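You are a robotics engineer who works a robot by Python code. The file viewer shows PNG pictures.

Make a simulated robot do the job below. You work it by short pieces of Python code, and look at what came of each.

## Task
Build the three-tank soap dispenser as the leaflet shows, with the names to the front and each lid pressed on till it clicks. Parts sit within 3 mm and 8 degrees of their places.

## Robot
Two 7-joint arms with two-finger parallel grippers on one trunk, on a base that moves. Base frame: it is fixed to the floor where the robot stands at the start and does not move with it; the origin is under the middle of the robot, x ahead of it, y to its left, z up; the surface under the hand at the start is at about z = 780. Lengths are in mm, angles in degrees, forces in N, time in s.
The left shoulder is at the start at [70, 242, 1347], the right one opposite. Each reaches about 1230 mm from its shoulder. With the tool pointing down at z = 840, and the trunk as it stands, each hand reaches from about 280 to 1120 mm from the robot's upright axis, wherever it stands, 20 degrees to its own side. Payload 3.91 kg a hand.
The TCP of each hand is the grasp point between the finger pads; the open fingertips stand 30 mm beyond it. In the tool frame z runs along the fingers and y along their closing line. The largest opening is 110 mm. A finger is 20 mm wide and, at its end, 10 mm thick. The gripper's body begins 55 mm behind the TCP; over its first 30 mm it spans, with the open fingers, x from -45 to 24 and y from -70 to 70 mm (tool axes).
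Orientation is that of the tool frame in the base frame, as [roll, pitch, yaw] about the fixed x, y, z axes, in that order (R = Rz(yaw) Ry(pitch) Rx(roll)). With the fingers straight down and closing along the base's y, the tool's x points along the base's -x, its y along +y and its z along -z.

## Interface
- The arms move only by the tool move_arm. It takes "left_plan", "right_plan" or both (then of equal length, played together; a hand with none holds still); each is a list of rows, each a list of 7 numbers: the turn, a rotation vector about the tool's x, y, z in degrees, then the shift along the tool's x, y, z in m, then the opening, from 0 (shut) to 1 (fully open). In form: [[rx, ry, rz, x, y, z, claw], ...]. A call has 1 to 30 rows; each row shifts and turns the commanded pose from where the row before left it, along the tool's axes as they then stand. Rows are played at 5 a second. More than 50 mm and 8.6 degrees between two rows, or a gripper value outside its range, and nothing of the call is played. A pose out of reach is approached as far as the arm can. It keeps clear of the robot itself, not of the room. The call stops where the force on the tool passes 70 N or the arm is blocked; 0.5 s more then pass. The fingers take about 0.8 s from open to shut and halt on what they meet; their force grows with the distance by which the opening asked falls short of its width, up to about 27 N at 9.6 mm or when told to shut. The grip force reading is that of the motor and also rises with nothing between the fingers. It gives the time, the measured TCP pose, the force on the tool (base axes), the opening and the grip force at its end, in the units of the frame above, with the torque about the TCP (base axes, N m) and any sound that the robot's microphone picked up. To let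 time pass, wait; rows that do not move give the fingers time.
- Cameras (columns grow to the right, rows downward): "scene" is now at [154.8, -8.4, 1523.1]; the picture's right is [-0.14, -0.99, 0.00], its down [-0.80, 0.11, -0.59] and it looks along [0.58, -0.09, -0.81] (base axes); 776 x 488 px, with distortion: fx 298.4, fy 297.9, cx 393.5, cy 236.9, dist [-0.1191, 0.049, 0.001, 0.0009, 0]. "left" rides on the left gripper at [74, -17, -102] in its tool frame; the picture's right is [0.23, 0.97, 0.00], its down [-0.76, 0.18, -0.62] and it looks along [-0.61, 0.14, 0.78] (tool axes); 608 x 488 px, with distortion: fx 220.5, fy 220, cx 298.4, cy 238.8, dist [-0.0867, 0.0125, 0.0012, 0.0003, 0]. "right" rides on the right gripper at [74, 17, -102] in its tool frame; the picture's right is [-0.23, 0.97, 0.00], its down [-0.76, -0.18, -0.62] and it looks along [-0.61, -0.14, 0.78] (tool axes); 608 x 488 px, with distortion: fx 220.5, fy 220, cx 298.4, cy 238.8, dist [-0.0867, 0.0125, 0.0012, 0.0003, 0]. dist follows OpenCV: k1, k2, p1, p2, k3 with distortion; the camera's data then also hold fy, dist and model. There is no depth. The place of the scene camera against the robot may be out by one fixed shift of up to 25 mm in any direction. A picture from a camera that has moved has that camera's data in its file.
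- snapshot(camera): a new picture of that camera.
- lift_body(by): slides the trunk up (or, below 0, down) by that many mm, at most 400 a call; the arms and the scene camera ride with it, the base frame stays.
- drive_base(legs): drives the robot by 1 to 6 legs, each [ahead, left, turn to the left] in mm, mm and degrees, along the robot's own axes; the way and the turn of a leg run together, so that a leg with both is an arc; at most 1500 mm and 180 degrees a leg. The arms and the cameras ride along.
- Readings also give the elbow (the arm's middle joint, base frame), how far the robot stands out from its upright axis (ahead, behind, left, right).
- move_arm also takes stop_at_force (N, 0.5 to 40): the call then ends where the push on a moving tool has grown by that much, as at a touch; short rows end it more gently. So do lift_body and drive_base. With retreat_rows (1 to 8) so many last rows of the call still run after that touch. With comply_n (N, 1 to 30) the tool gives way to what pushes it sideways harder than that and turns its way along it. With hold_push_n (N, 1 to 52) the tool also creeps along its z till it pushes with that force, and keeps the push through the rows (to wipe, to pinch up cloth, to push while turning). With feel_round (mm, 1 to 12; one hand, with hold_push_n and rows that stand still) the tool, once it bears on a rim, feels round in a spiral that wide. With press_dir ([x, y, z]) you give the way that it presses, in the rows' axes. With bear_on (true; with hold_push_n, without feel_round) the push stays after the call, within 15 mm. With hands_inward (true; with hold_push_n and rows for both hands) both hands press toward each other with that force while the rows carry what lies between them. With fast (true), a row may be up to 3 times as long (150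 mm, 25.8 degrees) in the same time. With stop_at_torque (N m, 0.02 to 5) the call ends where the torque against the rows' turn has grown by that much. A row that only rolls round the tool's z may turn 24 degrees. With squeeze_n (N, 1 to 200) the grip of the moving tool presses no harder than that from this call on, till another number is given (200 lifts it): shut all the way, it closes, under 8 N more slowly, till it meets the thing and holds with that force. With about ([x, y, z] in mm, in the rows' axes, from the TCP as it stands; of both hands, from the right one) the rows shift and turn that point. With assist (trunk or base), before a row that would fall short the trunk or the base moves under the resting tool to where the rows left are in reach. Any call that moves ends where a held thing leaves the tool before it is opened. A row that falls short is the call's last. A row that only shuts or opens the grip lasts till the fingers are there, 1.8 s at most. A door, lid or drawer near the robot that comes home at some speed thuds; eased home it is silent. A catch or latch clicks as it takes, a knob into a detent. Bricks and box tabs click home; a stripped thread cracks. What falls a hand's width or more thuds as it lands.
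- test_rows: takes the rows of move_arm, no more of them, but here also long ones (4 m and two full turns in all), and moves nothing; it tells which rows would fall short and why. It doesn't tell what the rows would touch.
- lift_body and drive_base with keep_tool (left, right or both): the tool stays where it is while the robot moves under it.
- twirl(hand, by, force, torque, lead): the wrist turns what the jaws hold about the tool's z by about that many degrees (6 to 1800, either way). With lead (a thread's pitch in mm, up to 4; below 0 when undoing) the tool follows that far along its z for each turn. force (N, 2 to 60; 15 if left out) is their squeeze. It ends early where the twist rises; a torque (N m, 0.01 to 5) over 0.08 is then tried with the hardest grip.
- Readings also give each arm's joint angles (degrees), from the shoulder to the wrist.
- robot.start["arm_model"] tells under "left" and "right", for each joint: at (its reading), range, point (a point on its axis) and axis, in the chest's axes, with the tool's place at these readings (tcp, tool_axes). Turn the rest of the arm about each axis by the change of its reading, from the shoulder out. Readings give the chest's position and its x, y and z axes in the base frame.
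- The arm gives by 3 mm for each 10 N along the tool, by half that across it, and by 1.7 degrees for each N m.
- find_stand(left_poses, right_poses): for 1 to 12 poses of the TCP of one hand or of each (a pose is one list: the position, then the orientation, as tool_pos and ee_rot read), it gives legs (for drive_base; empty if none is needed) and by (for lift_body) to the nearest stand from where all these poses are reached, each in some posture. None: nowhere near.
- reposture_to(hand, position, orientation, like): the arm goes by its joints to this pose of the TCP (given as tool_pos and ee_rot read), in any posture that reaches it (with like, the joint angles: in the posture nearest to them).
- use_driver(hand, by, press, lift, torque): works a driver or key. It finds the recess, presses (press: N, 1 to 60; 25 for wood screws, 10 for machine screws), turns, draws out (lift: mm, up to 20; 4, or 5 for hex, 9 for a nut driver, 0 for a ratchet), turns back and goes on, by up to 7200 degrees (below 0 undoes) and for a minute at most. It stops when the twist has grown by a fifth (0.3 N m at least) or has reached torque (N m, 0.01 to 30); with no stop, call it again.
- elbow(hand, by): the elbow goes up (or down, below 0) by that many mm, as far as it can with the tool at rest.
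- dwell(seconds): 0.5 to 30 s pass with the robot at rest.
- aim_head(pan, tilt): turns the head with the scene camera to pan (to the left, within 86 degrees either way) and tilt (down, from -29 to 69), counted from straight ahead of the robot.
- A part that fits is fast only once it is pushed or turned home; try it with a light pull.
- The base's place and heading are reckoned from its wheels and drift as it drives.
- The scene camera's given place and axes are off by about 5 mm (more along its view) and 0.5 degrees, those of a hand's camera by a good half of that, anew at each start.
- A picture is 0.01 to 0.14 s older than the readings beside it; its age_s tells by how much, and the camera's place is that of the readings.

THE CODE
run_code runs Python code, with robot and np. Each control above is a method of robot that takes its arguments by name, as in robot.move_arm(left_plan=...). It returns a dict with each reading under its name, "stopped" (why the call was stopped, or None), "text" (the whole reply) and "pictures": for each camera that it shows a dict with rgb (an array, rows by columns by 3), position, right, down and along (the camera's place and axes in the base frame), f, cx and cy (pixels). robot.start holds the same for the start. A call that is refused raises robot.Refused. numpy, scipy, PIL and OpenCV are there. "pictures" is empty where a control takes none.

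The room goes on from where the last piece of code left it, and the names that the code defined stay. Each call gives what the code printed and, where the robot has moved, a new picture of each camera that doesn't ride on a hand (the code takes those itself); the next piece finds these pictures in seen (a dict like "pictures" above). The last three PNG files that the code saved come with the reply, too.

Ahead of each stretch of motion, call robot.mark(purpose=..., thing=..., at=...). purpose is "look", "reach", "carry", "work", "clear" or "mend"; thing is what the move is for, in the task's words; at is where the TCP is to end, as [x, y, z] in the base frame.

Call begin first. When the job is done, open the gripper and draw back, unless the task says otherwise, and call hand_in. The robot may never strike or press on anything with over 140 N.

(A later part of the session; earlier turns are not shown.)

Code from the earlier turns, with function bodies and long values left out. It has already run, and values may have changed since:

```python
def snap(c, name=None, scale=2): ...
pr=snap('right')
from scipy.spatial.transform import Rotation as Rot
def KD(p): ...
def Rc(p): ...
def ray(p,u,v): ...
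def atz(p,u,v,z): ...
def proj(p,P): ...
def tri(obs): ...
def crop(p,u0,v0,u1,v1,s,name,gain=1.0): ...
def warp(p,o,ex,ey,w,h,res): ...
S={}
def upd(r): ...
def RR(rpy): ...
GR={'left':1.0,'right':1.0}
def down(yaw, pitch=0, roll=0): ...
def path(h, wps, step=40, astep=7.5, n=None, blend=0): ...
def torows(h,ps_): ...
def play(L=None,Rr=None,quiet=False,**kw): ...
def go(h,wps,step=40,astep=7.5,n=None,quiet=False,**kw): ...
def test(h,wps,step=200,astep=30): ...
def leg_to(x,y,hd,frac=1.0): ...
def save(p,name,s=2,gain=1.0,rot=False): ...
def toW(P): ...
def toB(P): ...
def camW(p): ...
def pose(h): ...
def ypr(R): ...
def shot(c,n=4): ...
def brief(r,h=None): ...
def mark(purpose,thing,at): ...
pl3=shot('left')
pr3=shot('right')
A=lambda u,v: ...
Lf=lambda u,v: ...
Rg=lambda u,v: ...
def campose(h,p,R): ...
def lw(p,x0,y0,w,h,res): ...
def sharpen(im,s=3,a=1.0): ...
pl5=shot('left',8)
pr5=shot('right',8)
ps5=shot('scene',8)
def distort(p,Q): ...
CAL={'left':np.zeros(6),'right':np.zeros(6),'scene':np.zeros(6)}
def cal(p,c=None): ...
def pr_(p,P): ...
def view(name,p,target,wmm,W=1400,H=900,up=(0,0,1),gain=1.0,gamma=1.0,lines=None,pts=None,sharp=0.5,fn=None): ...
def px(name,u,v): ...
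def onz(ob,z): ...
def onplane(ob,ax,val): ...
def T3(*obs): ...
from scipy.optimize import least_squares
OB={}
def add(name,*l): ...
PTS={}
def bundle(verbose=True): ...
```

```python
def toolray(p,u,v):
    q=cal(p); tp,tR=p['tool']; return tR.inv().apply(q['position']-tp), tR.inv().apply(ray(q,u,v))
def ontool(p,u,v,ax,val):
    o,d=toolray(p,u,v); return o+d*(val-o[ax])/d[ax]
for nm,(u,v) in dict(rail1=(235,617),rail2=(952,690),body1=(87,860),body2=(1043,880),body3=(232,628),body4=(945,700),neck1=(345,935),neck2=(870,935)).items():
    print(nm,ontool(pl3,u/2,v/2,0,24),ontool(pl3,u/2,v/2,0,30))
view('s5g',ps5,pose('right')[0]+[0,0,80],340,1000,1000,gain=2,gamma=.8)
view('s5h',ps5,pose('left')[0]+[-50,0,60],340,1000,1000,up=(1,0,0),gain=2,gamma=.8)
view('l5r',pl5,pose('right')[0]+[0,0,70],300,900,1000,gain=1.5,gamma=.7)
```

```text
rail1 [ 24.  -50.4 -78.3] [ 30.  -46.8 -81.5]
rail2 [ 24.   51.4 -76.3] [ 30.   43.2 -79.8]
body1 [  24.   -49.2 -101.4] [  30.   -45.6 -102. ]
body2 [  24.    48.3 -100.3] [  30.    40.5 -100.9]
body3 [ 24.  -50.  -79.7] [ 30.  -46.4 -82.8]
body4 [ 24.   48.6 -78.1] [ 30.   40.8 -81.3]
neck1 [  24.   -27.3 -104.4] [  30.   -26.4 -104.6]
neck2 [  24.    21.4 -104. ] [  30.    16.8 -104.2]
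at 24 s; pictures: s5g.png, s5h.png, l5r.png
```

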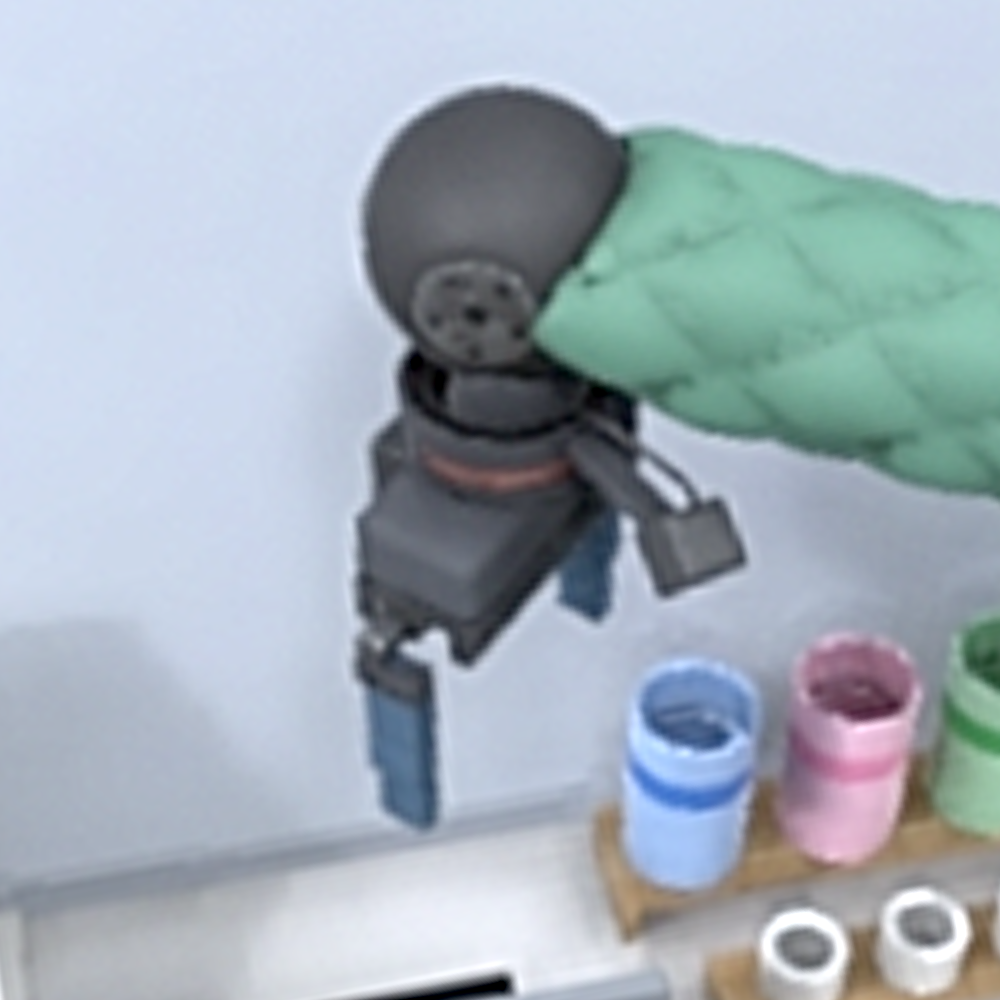

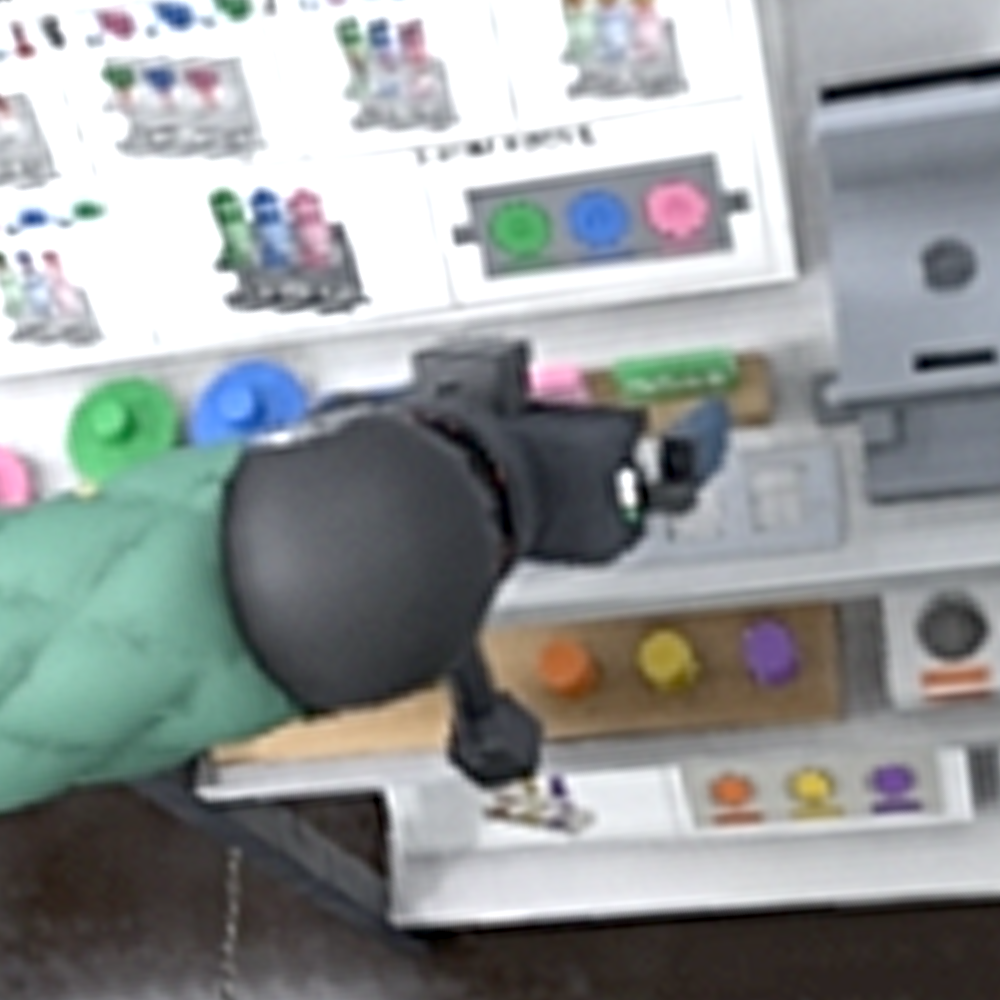

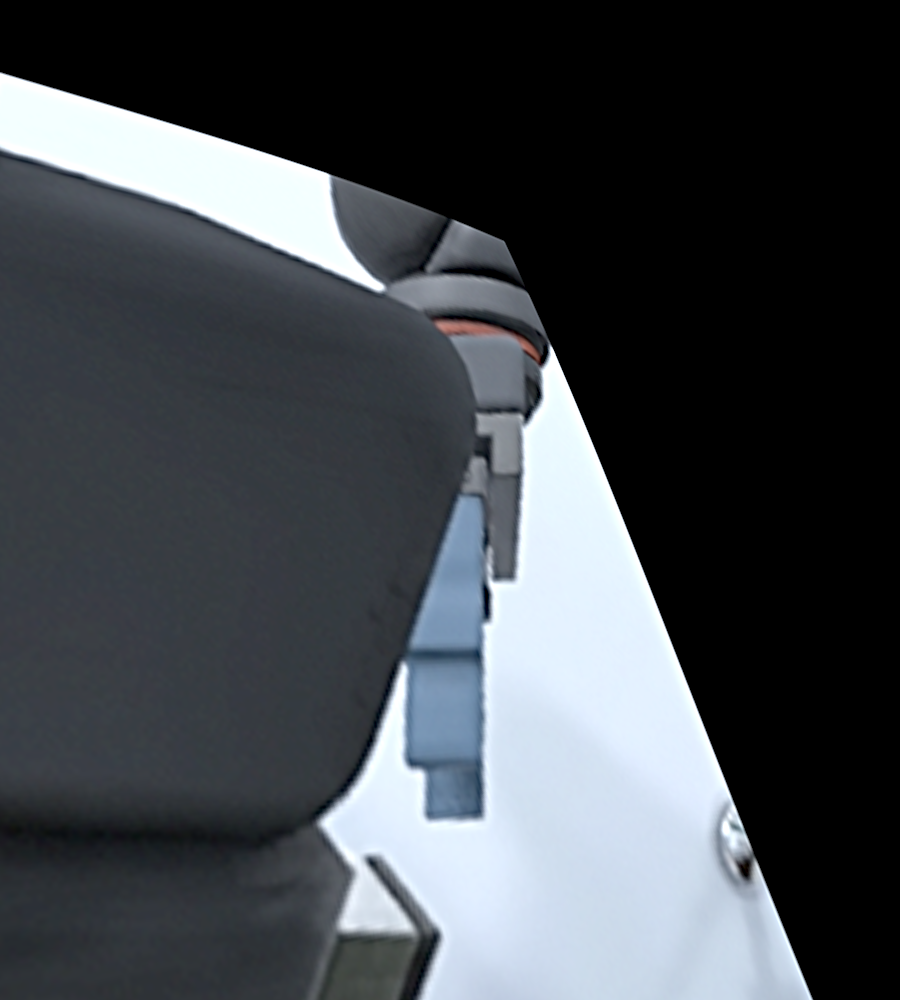

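```python
view('r3p',pr3,[170,125,830],380,1300,1300,up=(1,0,0),gain=1.4,gamma=.8)
view('r5p',pr5,[220,140,850],330,1300,1100,up=(1,0,0),gain=1.3,gamma=.85)
view('s5p',ps5,[170,125,830],380,1300,1300,up=(1,0,0),gain=1.4,gamma=.8)
```

```text
at 24 s; pictures: r3p.png, r5p.png, s5p.png
```

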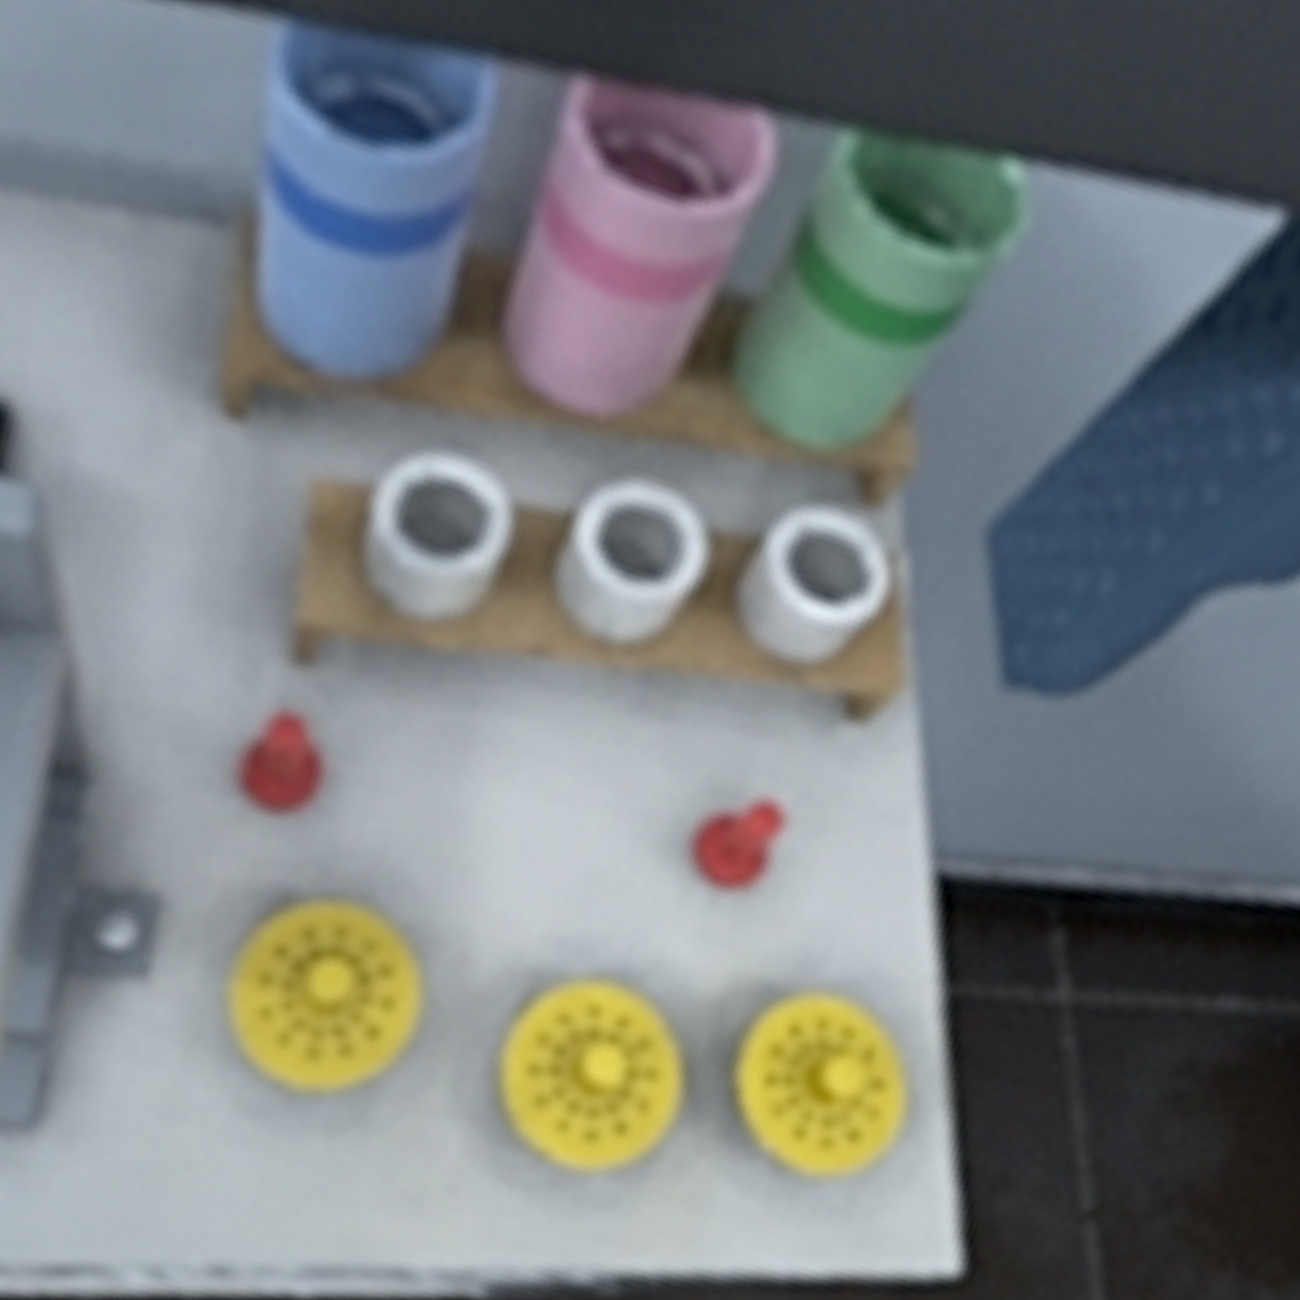

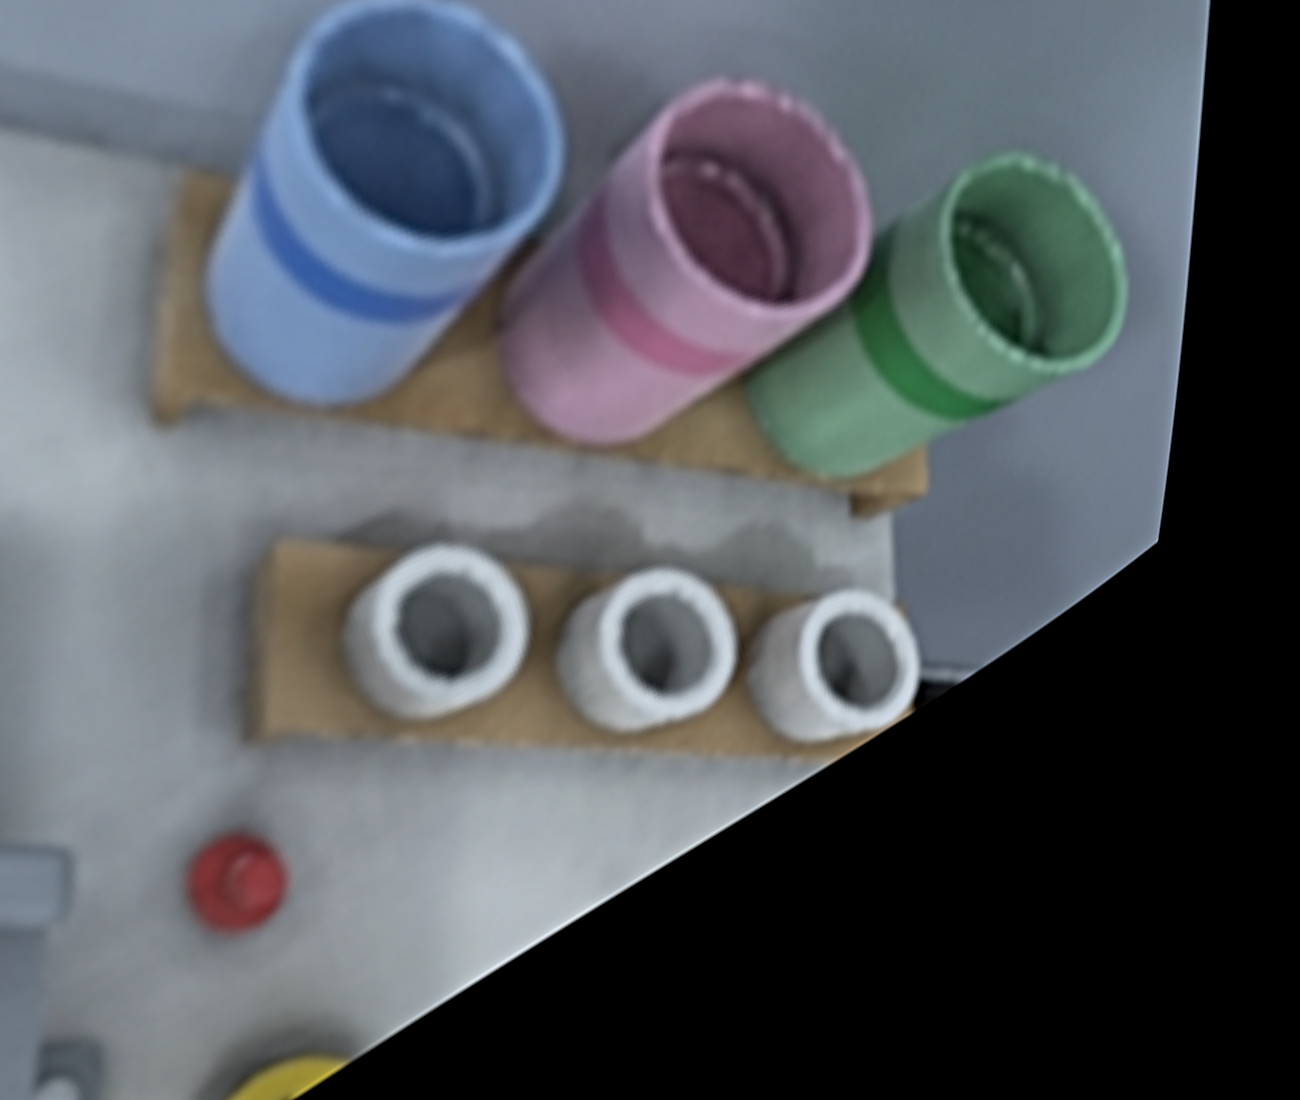

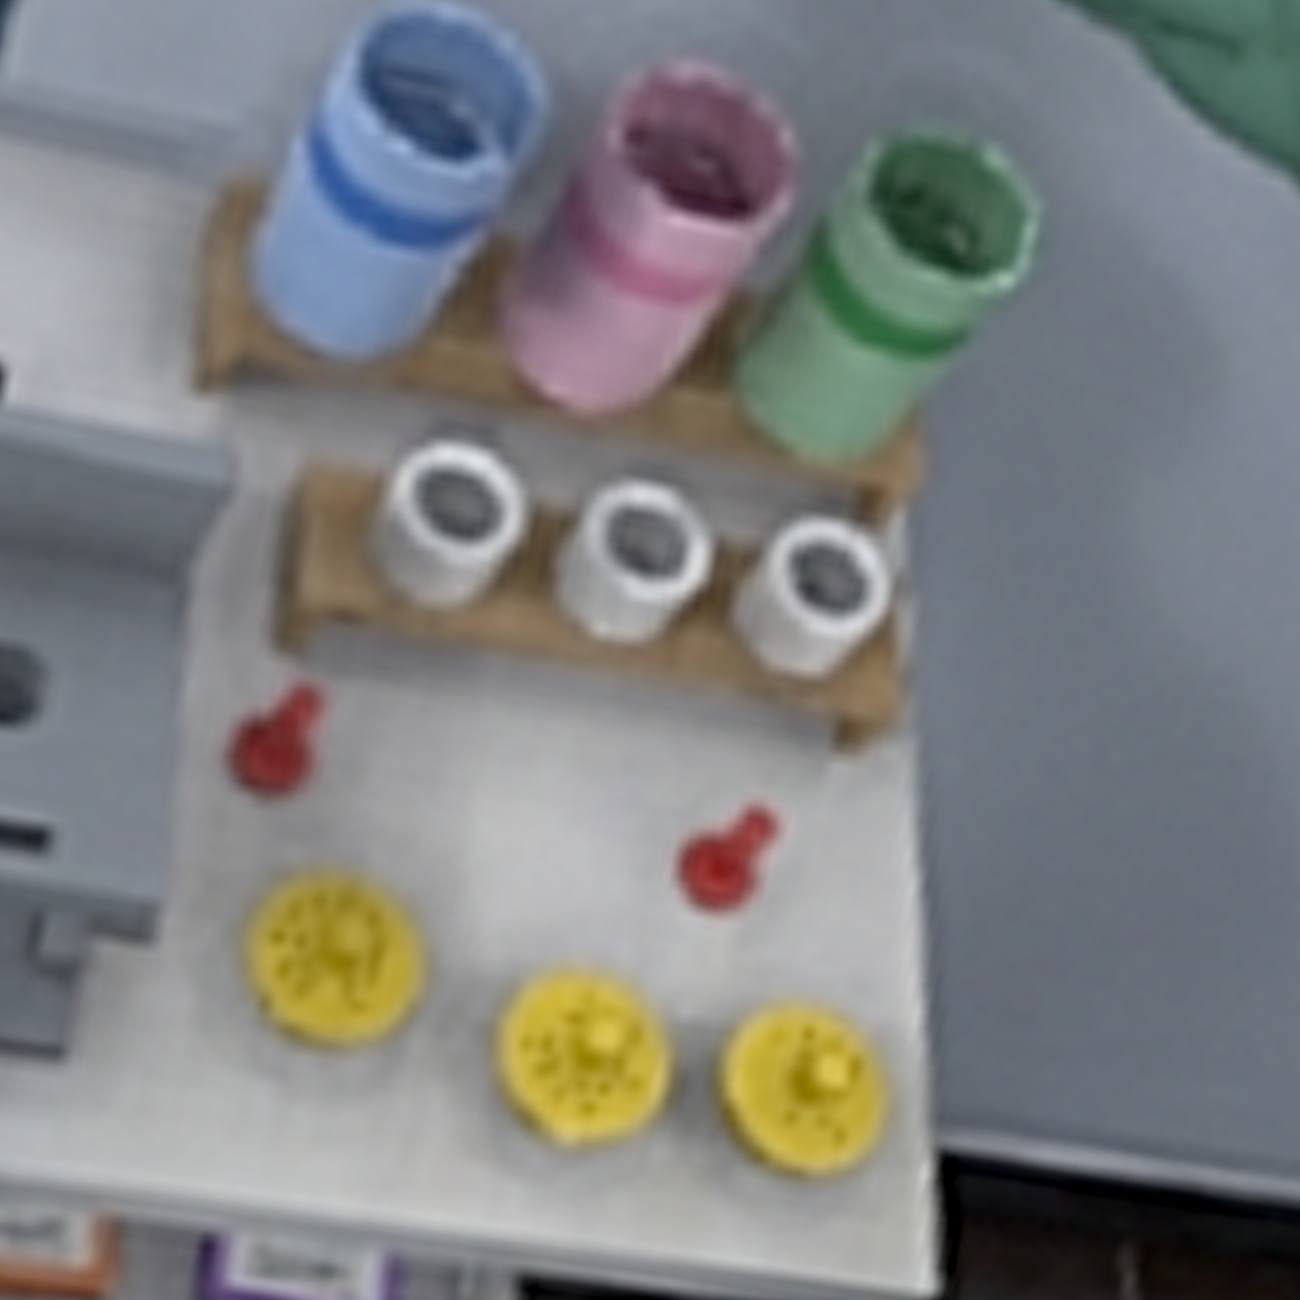

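```python
view('l3p',pl3,[240,140,850],330,1000,900,up=(1,0,0),gain=1,gamma=.9)
add('v1',('r3p',440,513),('r5p',450,616),('s5p',458,501))
add('v2',('r3p',640,540),('r5p',668,646),('s5p',645,539))
add('v3',('r3p',829,567),('r5p',860,661),('s5p',828,578))
add('p1',('r3p',287,733),('r5p',250,880),('s5p',307,703))
add('p1b',('r3p',281,770),('r5p',236,884),('s5p',271,755))
add('p2',('r3p',765,820),('s5p',759,825))
add('p2b',('r3p',731,849),('s5p',717,870))
add('k1',('r3p',330,980),('s5p',350,932))
add('k2',('r3p',603,1066),('s5p',605,1034))
add('k3',('r3p',843,1075),('s5p',832,1071))
add('tB',('r5p',428,125),('s5p',446,88))
add('tP',('r5p',762,199),('s5p',703,144))
add('tG',('r5p',1035,264),('s5p',950,208))
s=bundle(False)
for n in 'v1 v2 v3 p1 p1b p2 p2b k1 k2 k3 tB tP tG hM'.split(): print(n,PTS[n],T3(*OB[n])[1])
z=PTS['tB'][2]; print([onz(px('r5p',*a),z) for a in[(288,90),(566,150),(445,255)]])
z=PTS['v1'][2]; print([onz(px('r5p',*a),z) for a in[(372,610),(529,622),(398,612),(502,620)]])
print([onz(px('r3p',*a),803) for a in[(230,995),(422,995)]])
```

```text
left [-0.6, 0.83, -6.9, -0.08, 0.14, -0.23]
right [1.01, 3.39, 0.39, -0.09, 0.23, -0.09]
scene [-8.41, 1.79, 10.18, 0.05, -0.24, 0.23]
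v1 [200.1 189.4 842.5] [array([-0.1,  0.1]), array([ 0.2, -0. ]), array([-0.,  0.])]
v2 [196.4 133.  847.3] [array([ 0.3, -0.1]), array([-0. ,  0.2]), array([0.2, 0. ])]
v3 [197.1  73.7 844.5] [array([ 0.4, -0. ]), array([0.1, 0. ]), array([0.2, 0. ])]
p1 [138.7 226.9 817.5] [array([ 0.7, -0. ]), array([-1.8, -1. ]), array([-0.4,  0.2])]
p1b [137.9 226.1 787.8] [array([ 0.2, -0.3]), array([-0.3,  0.1]), array([ 0.1, -0.1])]
p2 [124.7  87.6 819.1] [array([0.1, 0. ]), array([0.1, 0. ])]
p2b [126.6  86.4 782.6] [array([0., 0.]), array([0., 0.])]
k1 [ 72.4 207.9 815.3] [array([0.3, 0.2]), array([0.1, 0.1])]
k2 [ 52.9 134.7 817.3] [array([-0., -0.]), array([-0., -0.])]
k3 [ 54.1  64.1 811.7] [array([-0.2,  0. ]), array([-0.1,  0. ])]
tB [286.5 219.8 915.5] [array([-0.2, -0.1]), array([-0.1,  0. ])]
tP [284.8 144.  919. ] [array([-0.3,  0.1]), array([-0.1,  0.1])]
tG [286.9  63.7 913.8] [array([-0.2,  0.1]), array([-0. ,  0.1])]
hM [ 88.7 395.9 893.9] [array([-0., -0.]), array([-0.3, -0.1]), array([ 0. , -0.1]), array([0.3, 0.2]), array([0., 0.])]
[array([287.1, 248.5, 915.5]), array([287.8, 189.8, 915.5]), array([258.6, 215.5, 915.5])]
[array([199.9, 208.5, 842.5]), array([200.3, 169. , 842.5]), array([200. , 202.2, 842.5]), array([200.2, 176.1, 842.5])]
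[array([ 69.3, 232.2, 803. ]), array([ 71.9, 181.9, 803. ])]
at 24 s; pictures: l3p.png
```

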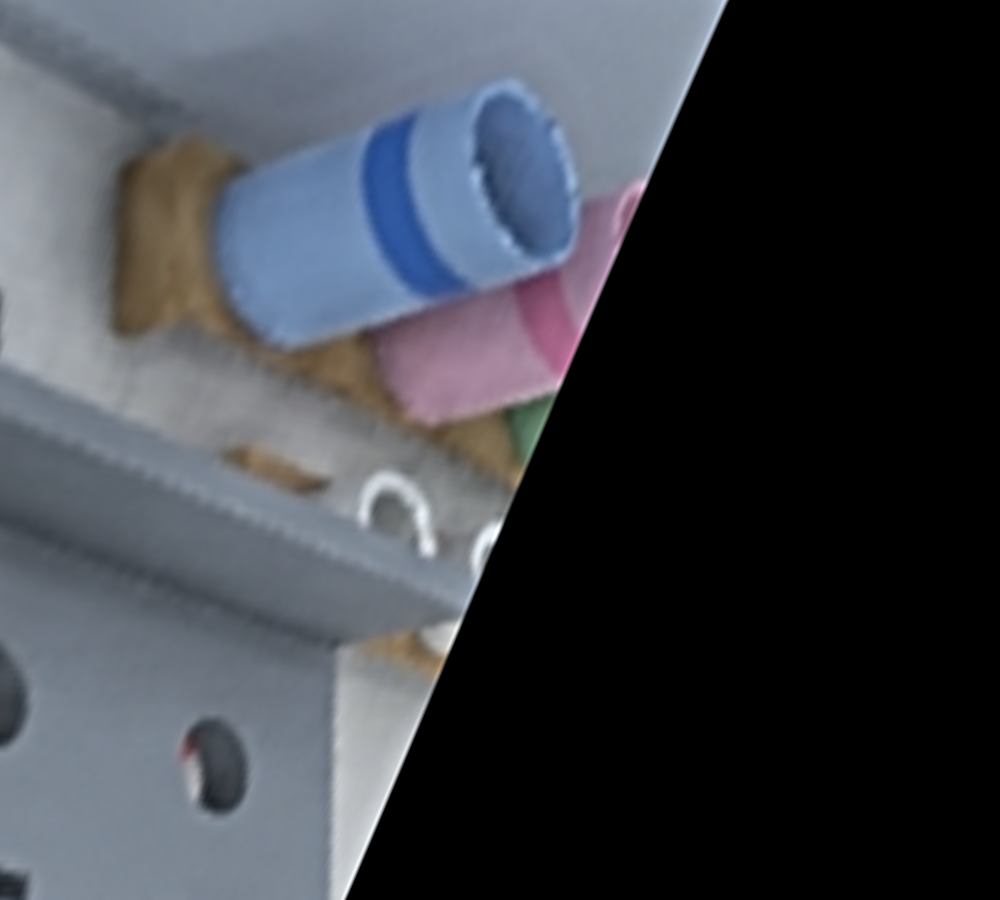

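```python
def tcp_from_tip(tip,R): return np.array(tip,float)-R.apply([0,0,30])
Rh=down(-90,-47)
seq=[([216,420,1000],down(-20),.7),([216,420,950],down(-90),.7),([216,420,816],down(-90),.7),([216,420,990],down(-90),.7),([65,396,990],down(-90),.7),([65,396,928],down(-90),.7),
 (tcp_from_tip([39,316,905],Rh),Rh,.2),(tcp_from_tip([-20,316,905],Rh),Rh,.2),(tcp_from_tip([-20,316,802],Rh),Rh,.2),(tcp_from_tip([62,316,800],Rh),Rh,.2)]
test('right',seq,300,45)
```

```text
every row is in reach
at 24 s; pictures: scene
```

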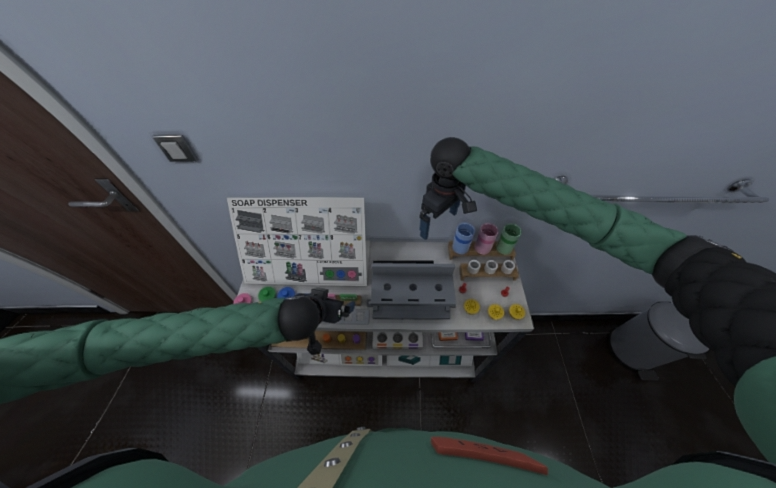

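```python
def flow(h,wps,step=42,astep=8.0,blend=35,n=None,ease=True):
    # smooth path through wps=(pos,rot,open[,step]); corners rounded by blend mm
    p,R=pose(h); g=GR[h]; N=[(p,R,g,step)]
    for w in wps:
        N.append((np.array(w[0],float) if w[0] is not None else N[-1][0], w[1] if w[1] is not None else N[-1][1], N[-1][2] if len(w)<3 or w[2] is None else w[2], w[3] if len(w)>3 else step))
    def lerp(a,b,t): return (a[0]+(b[0]-a[0])*t, a[1]*Rot.from_rotvec((a[1].inv()*b[1]).as_rotvec()*t), a[2]+(b[2]-a[2])*t, b[3])
    D=[N[0]]; cur=N[0]
    for i in range(1,len(N)):
        if i<len(N)-1 and blend>0:
            l1=np.linalg.norm(N[i][0]-N[i-1][0]); l2=np.linalg.norm(N[i+1][0]-N[i][0]); b=min(blend,l1*.45,l2*.45)
            if b>0.5:
                a=lerp(N[i-1],N[i],1-b/l1); c=lerp(N[i],N[i+1],b/l2)
                D+=[lerp(cur,a,t) for t in np.linspace(0,1,21)[1:]]
                for t in np.linspace(0,1,13)[1:]:
                    q=lerp(lerp(a,N[i],t),lerp(N[i],c,t),t); D.append((*q[:3],N[i][3]*(1-t)+N[i+1][3]*t))
                cur=c; continue
        D+=[lerp(cur,N[i],t) for t in np.linspace(0,1,21)[1:]]; cur=N[i]
    cost=[0]
    for a,b in zip(D,D[1:]): cost.append(cost[-1]+max(np.linalg.norm(b[0]-a[0])/b[3],np.degrees((a[1].inv()*b[1]).magnitude())/astep,abs(b[2]-a[2])/.3,1e-6))
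    cost=np.array(cost); C=cost[-1]
    k=n or max(1,int(np.ceil(C+(1.0 if ease and C>1.5 else 0)-1e-6)))
    w=np.ones(k)
    if ease and k>=3 and C>1.5: w[0]=.55; w[-1]=.45
    ss=np.cumsum(w)/w.sum()*C; out=[]
    for s_ in ss:
        j=min(len(D)-1,max(1,int(np.searchsorted(cost,s_)))); t=min(1,(s_-cost[j-1])/(cost[j]-cost[j-1])); out.append(lerp(D[j-1],D[j],t)[:3])
    return out
FK=('step','astep','blend','n','ease')
def fly(h,wps,quiet=False,hold=0,**kw):
    P=flow(h,wps,**{k:kw.pop(k) for k in FK if k in kw}); P+=[P[-1]]*hold
    return play(L=P,quiet=quiet,**kw) if h=='left' else play(Rr=P,quiet=quiet,**kw)
def fly2(wl,wr,quiet=False,**kw):
    f={k:kw.pop(k) for k in FK if k in kw}
    n=max(len(flow('left',wl,**f)),len(flow('right',wr,**f)))
    return play(flow('left',wl,n=n,**f),flow('right',wr,n=n,**f),quiet=quiet,**kw)
mark('reach','drip tray',[215.5,420,816])
fly('right',[([212,410,1030],down(-60),.75),([215.5,420,940],down(-89.3),.7)])
pr6=shot('right',8); save(pr6,'right.png',2,1.5,True)
view('r6t',pr6,[215,420,790],330,1400,700,up=(1,0,0),gain=1.6,gamma=.7,lines=[[[187.5,315,797.5],[243.5,315,797.5],[241,525,797.5],[185,525,797.5],[187.5,315,797.5]]])
```

```text
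right W [213.5 421.4 941.2] ypr [-89.3  -0.2  -0.1] F [0.4 0.3 0.4] T [-0.03, 0.01, -0.01] w 76.9 gf 0.1 q [  31   19  -50   97   36 -102  140] elb [-120.   46. 1057.]
t 28.2 stopped: None
at 28 s; pictures: scene, right.png, r6t.png
```

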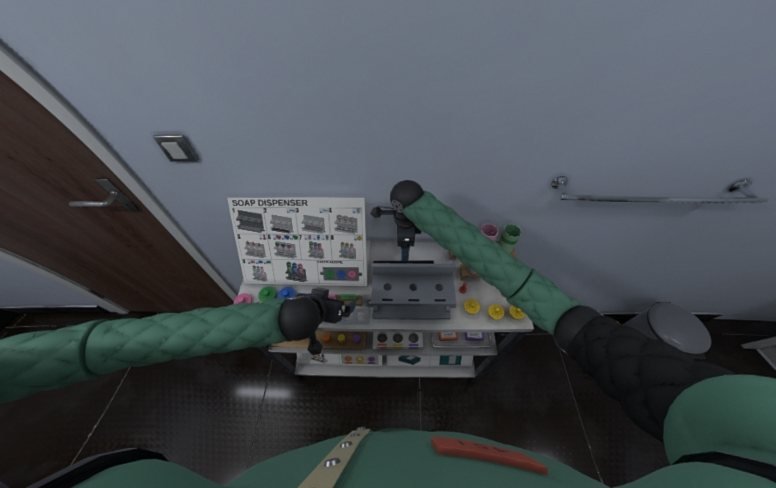

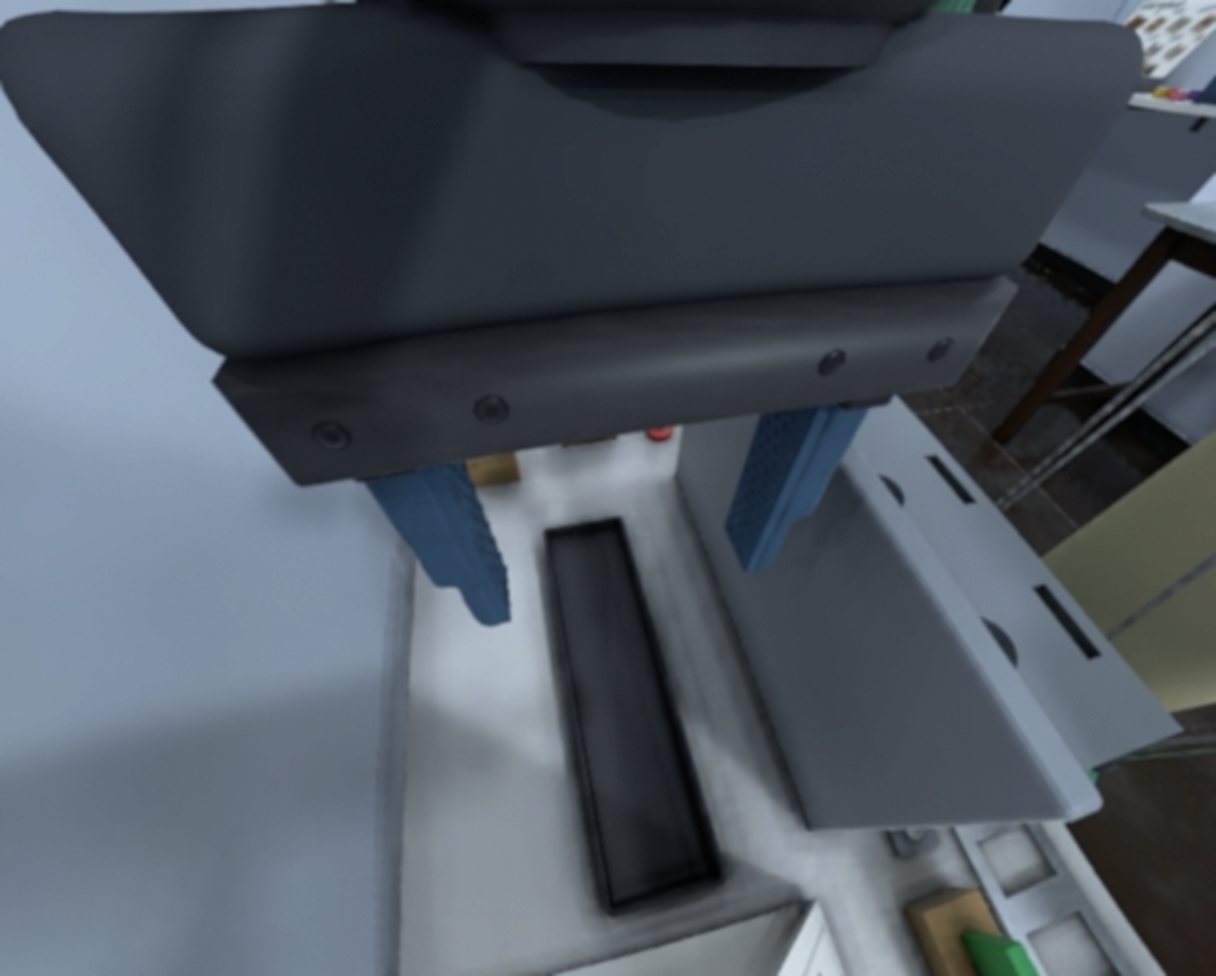

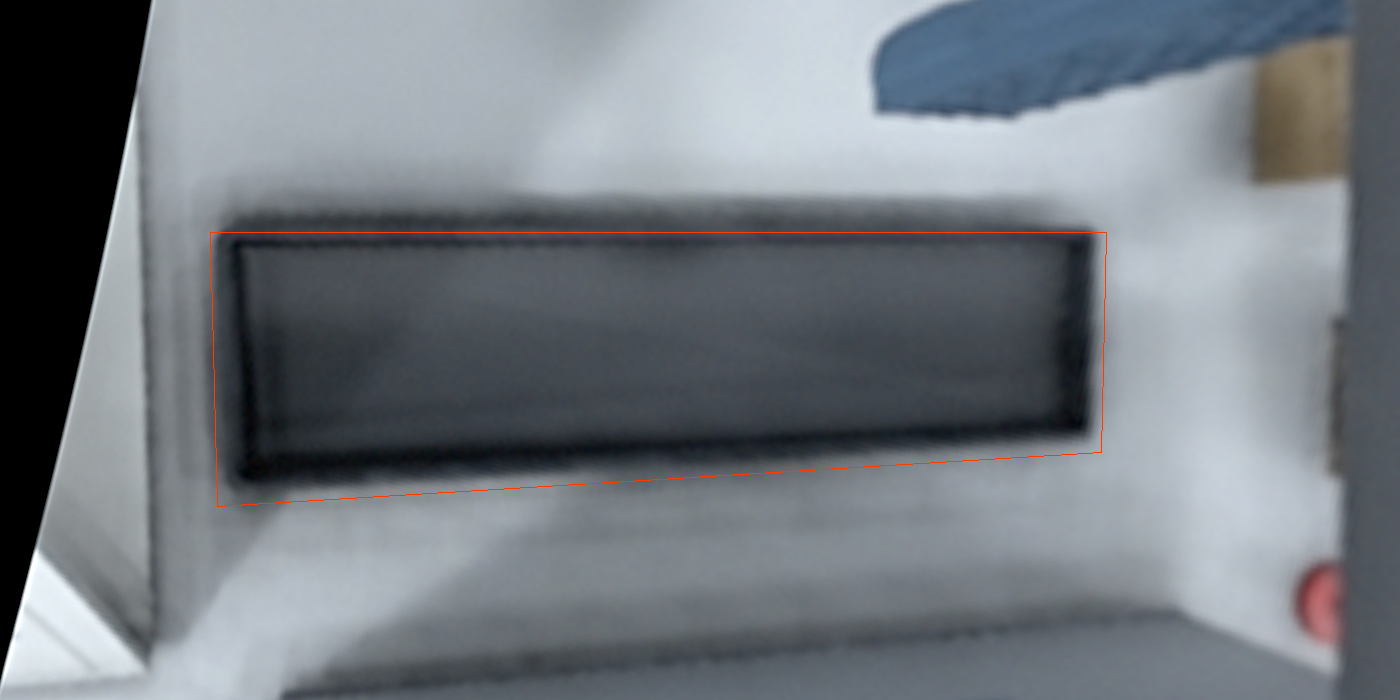

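```python
view('r6t',pr6,[215,420,790],260,1500,600,up=(1,0,0),gain=1.2,gamma=.8,sharp=.3)
view('r6f',pr6,[100,450,880],330,1400,1000,up=(1,0,0),gain=1.2,gamma=.8,sharp=.3)
view('r5t',pr5,[215,420,790],260,1500,600,up=(1,0,0),gain=1.2,gamma=.8,sharp=.3)
```

```text
at 28 s; pictures: r6t.png, r6f.png, r5t.png
```

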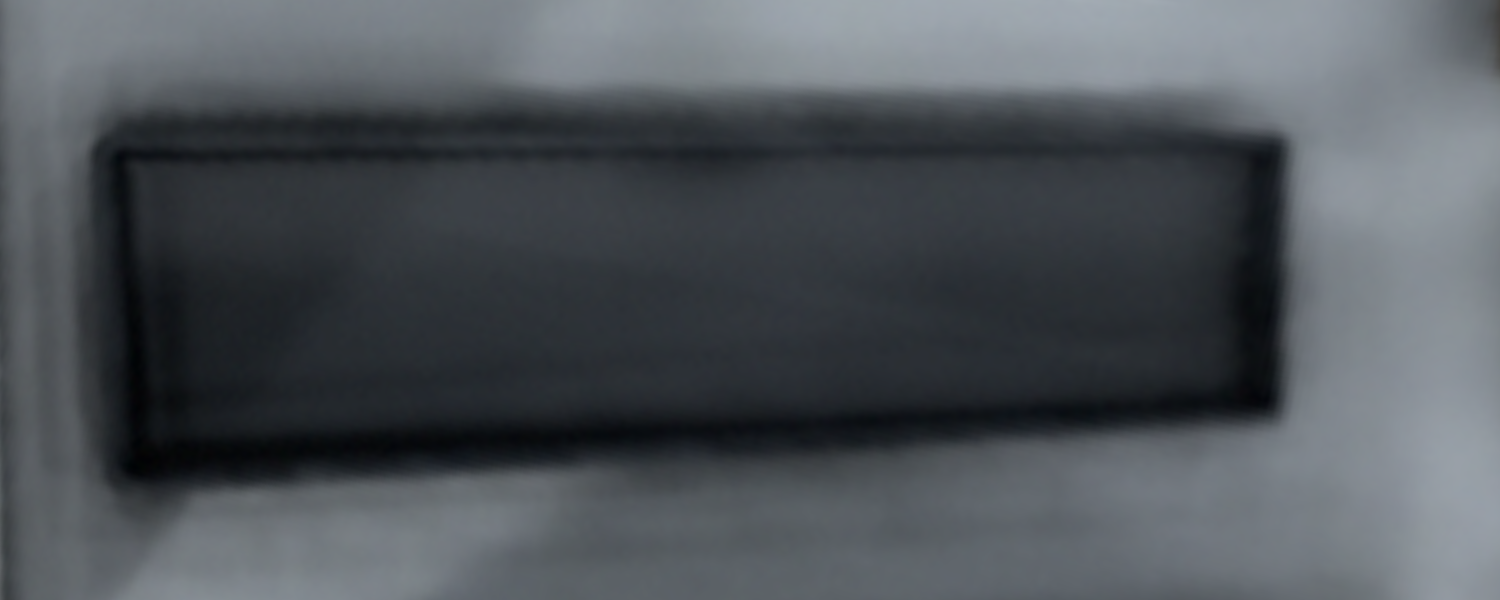

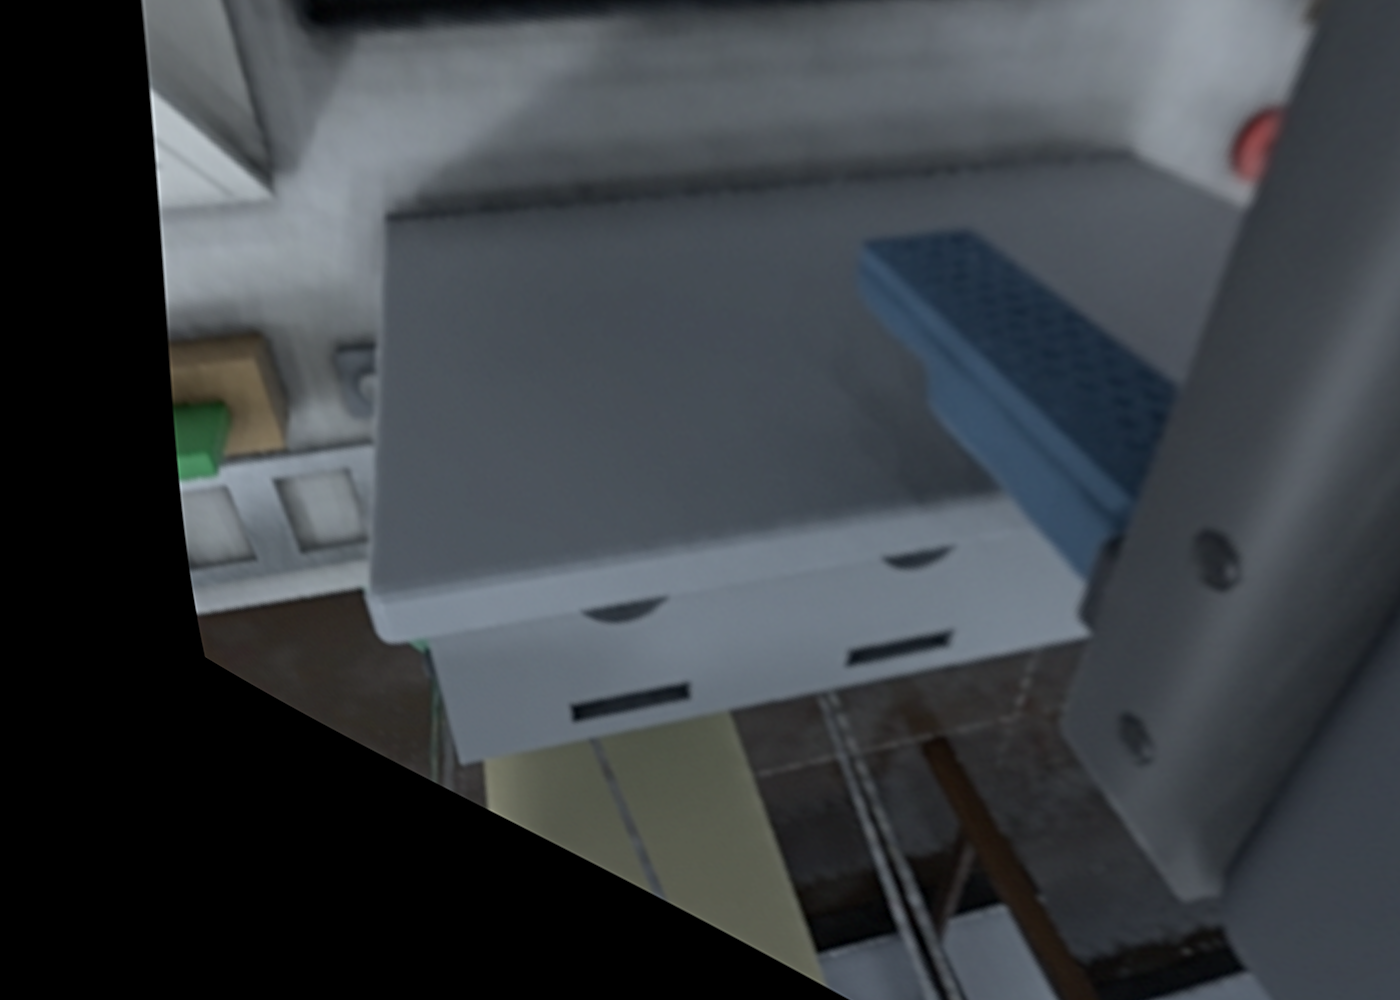

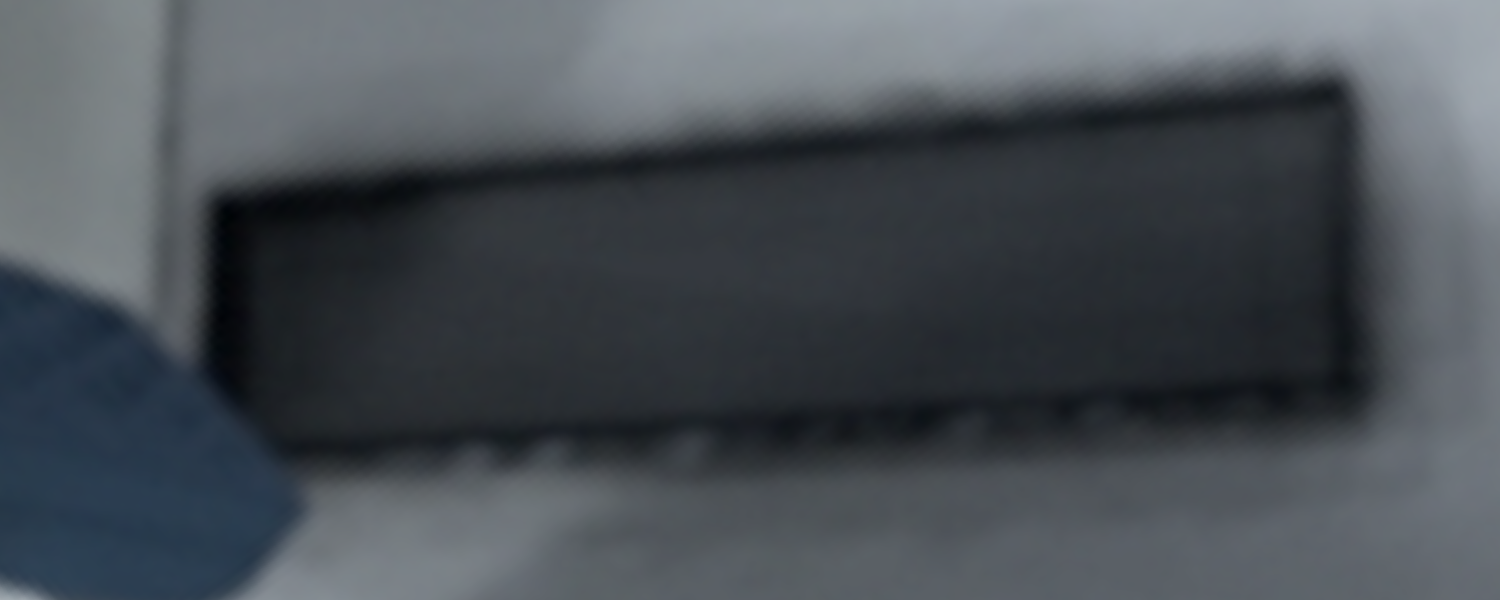

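```python
add('sL',('r6f',631,702)); add('sM',('r6f',899,648)); add('deckFL',('r6f',464,764))
add('trayBR',('r6t',1288,133)); add('trayBL',('r6t',97,135))
add('trayFR',('r6t',1282,416),('r5t',1368,410))
add('footBL',('r6f',387,217),('l3f',740,300))
s=bundle(False)
for n in 'sL sM deckFL hM trayBR trayBL trayFR footBL plateFL plateFR grFR grFL screwL'.split(): print(n,PTS[n],T3(*OB[n])[1])
print(onplane(px('r6f',387,217),0,139.3),onplane(px('r6f',1135,153),0,139.3),onz(px('r6t',113,492),796))
```

```text
left [-0.87, 0.08, -6.78, -0.09, 0.22, -0.3]
right [2.23, 3.46, -0.29, -0.21, 0.03, -0.26]
scene [-10.93, 3.33, 9.06, 0.16, -0.11, 0.09]
sL [ 47.8 471.1 893.2] [array([-0.2,  0.1]), array([-0.7, -0. ]), array([ 0.2, -0.2]), array([0.9, 0.2]), array([0. , 0.1]), array([0.3, 0.4])]
sM [ 47.7 396.3 893.4] [array([ 0. , -0.2]), array([-0.6,  0.4]), array([-0. , -0.3]), array([ 0.8, -0.1]), array([0., 0.]), array([0.3, 0.5])]
deckFL [ 36.8 515.2 893.1] [array([0.3, 0.1]), array([-0.9, -0.8]), array([-0.1,  0.5]), array([ 1.2, -0.7]), array([-0.9, -0.7])]
hM [ 89.  396.  893.4] [array([ 0.1, -0. ]), array([-0.4, -0.2]), array([-0.1, -0.1]), array([0.5, 0.1]), array([0., 0.])]
trayBR [244.8 316.2 795.9] [array([-0.5, -0.1]), array([0.1, 0. ]), array([-0.2, -0. ]), array([-0.3,  0.2])]
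trayBL [241.7 523.5 795.1] [array([-0.5,  0.3]), array([ 0.7, -0.1]), array([0.3, 0.3]), array([ 0.1, -0.5])]
trayFR [191.3 316.  795.7] [array([-0.4, -0.1]), array([-0.3,  0.2])]
footBL [138.3 514.3 782.2] [array([-0.1,  0.3]), array([0.1, 0.1])]
plateFL [ 37.8 515.3 787. ] [array([-0.4, -0.6]), array([0.3, 0.2]), array([ 0.5, -0. ]), array([ 0.2, -0. ])]
plateFR [ 37.7 277.3 788.7] [array([-0.1, -0.3]), array([-0.1,  0.2]), array([0.4, 0.2]), array([0.2, 0.2])]
grFR [ 21.5 529.5 784.8] [array([-1.1, -1.6]), array([0.1, 0.2]), array([0., 0.]), array([-0.2, -0.3])]
grFL [ 18.6 727.7 782.8] [array([ 0.1, -0.1]), array([-0.,  0.])]
screwL [ 89.2 527.1 787.5] [array([ 0.4, -0.1]), array([-0.3, -0. ])]
[139.3 514.1 784.6] [139.3 278.2 786.7] [187.6 522.4 796. ]
at 28 s; pictures: none, as the robot has not moved
```

```python
fly('right',[([216.5,420,840],down(-89.1),.68),([216.5,420,816],down(-89.1),.66,14)],blend=0)
if not S['stopped']:
    go('right',[(None,None,0)],n=1)
    pr7=shot('right',6); save(pr7,'right.png',2,1.5,True)
```

```text
right W [216.2 418.4 815.5] ypr [-89.2   0.3  -0.2] F [ 0.1 -0.3  0.2] T [0.01, 0.02, 0.01] w 73.3 gf 0.1 q [ 28  17 -52  85  32 -90 137] elb [-143.   63. 1041.]
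t 30.0 stopped: None
right W [216.1 418.3 815.3] ypr [-89.2   0.3  -0.2] F [0.5 0.2 2.6] T [0.02, -0.04, 0.01] w 55.5 gf 27.0 q [ 28  17 -52  85  32 -90 137] elb [-143.   63. 1041.]
t 31.0 stopped: None
at 31 s; pictures: scene, right.png
```

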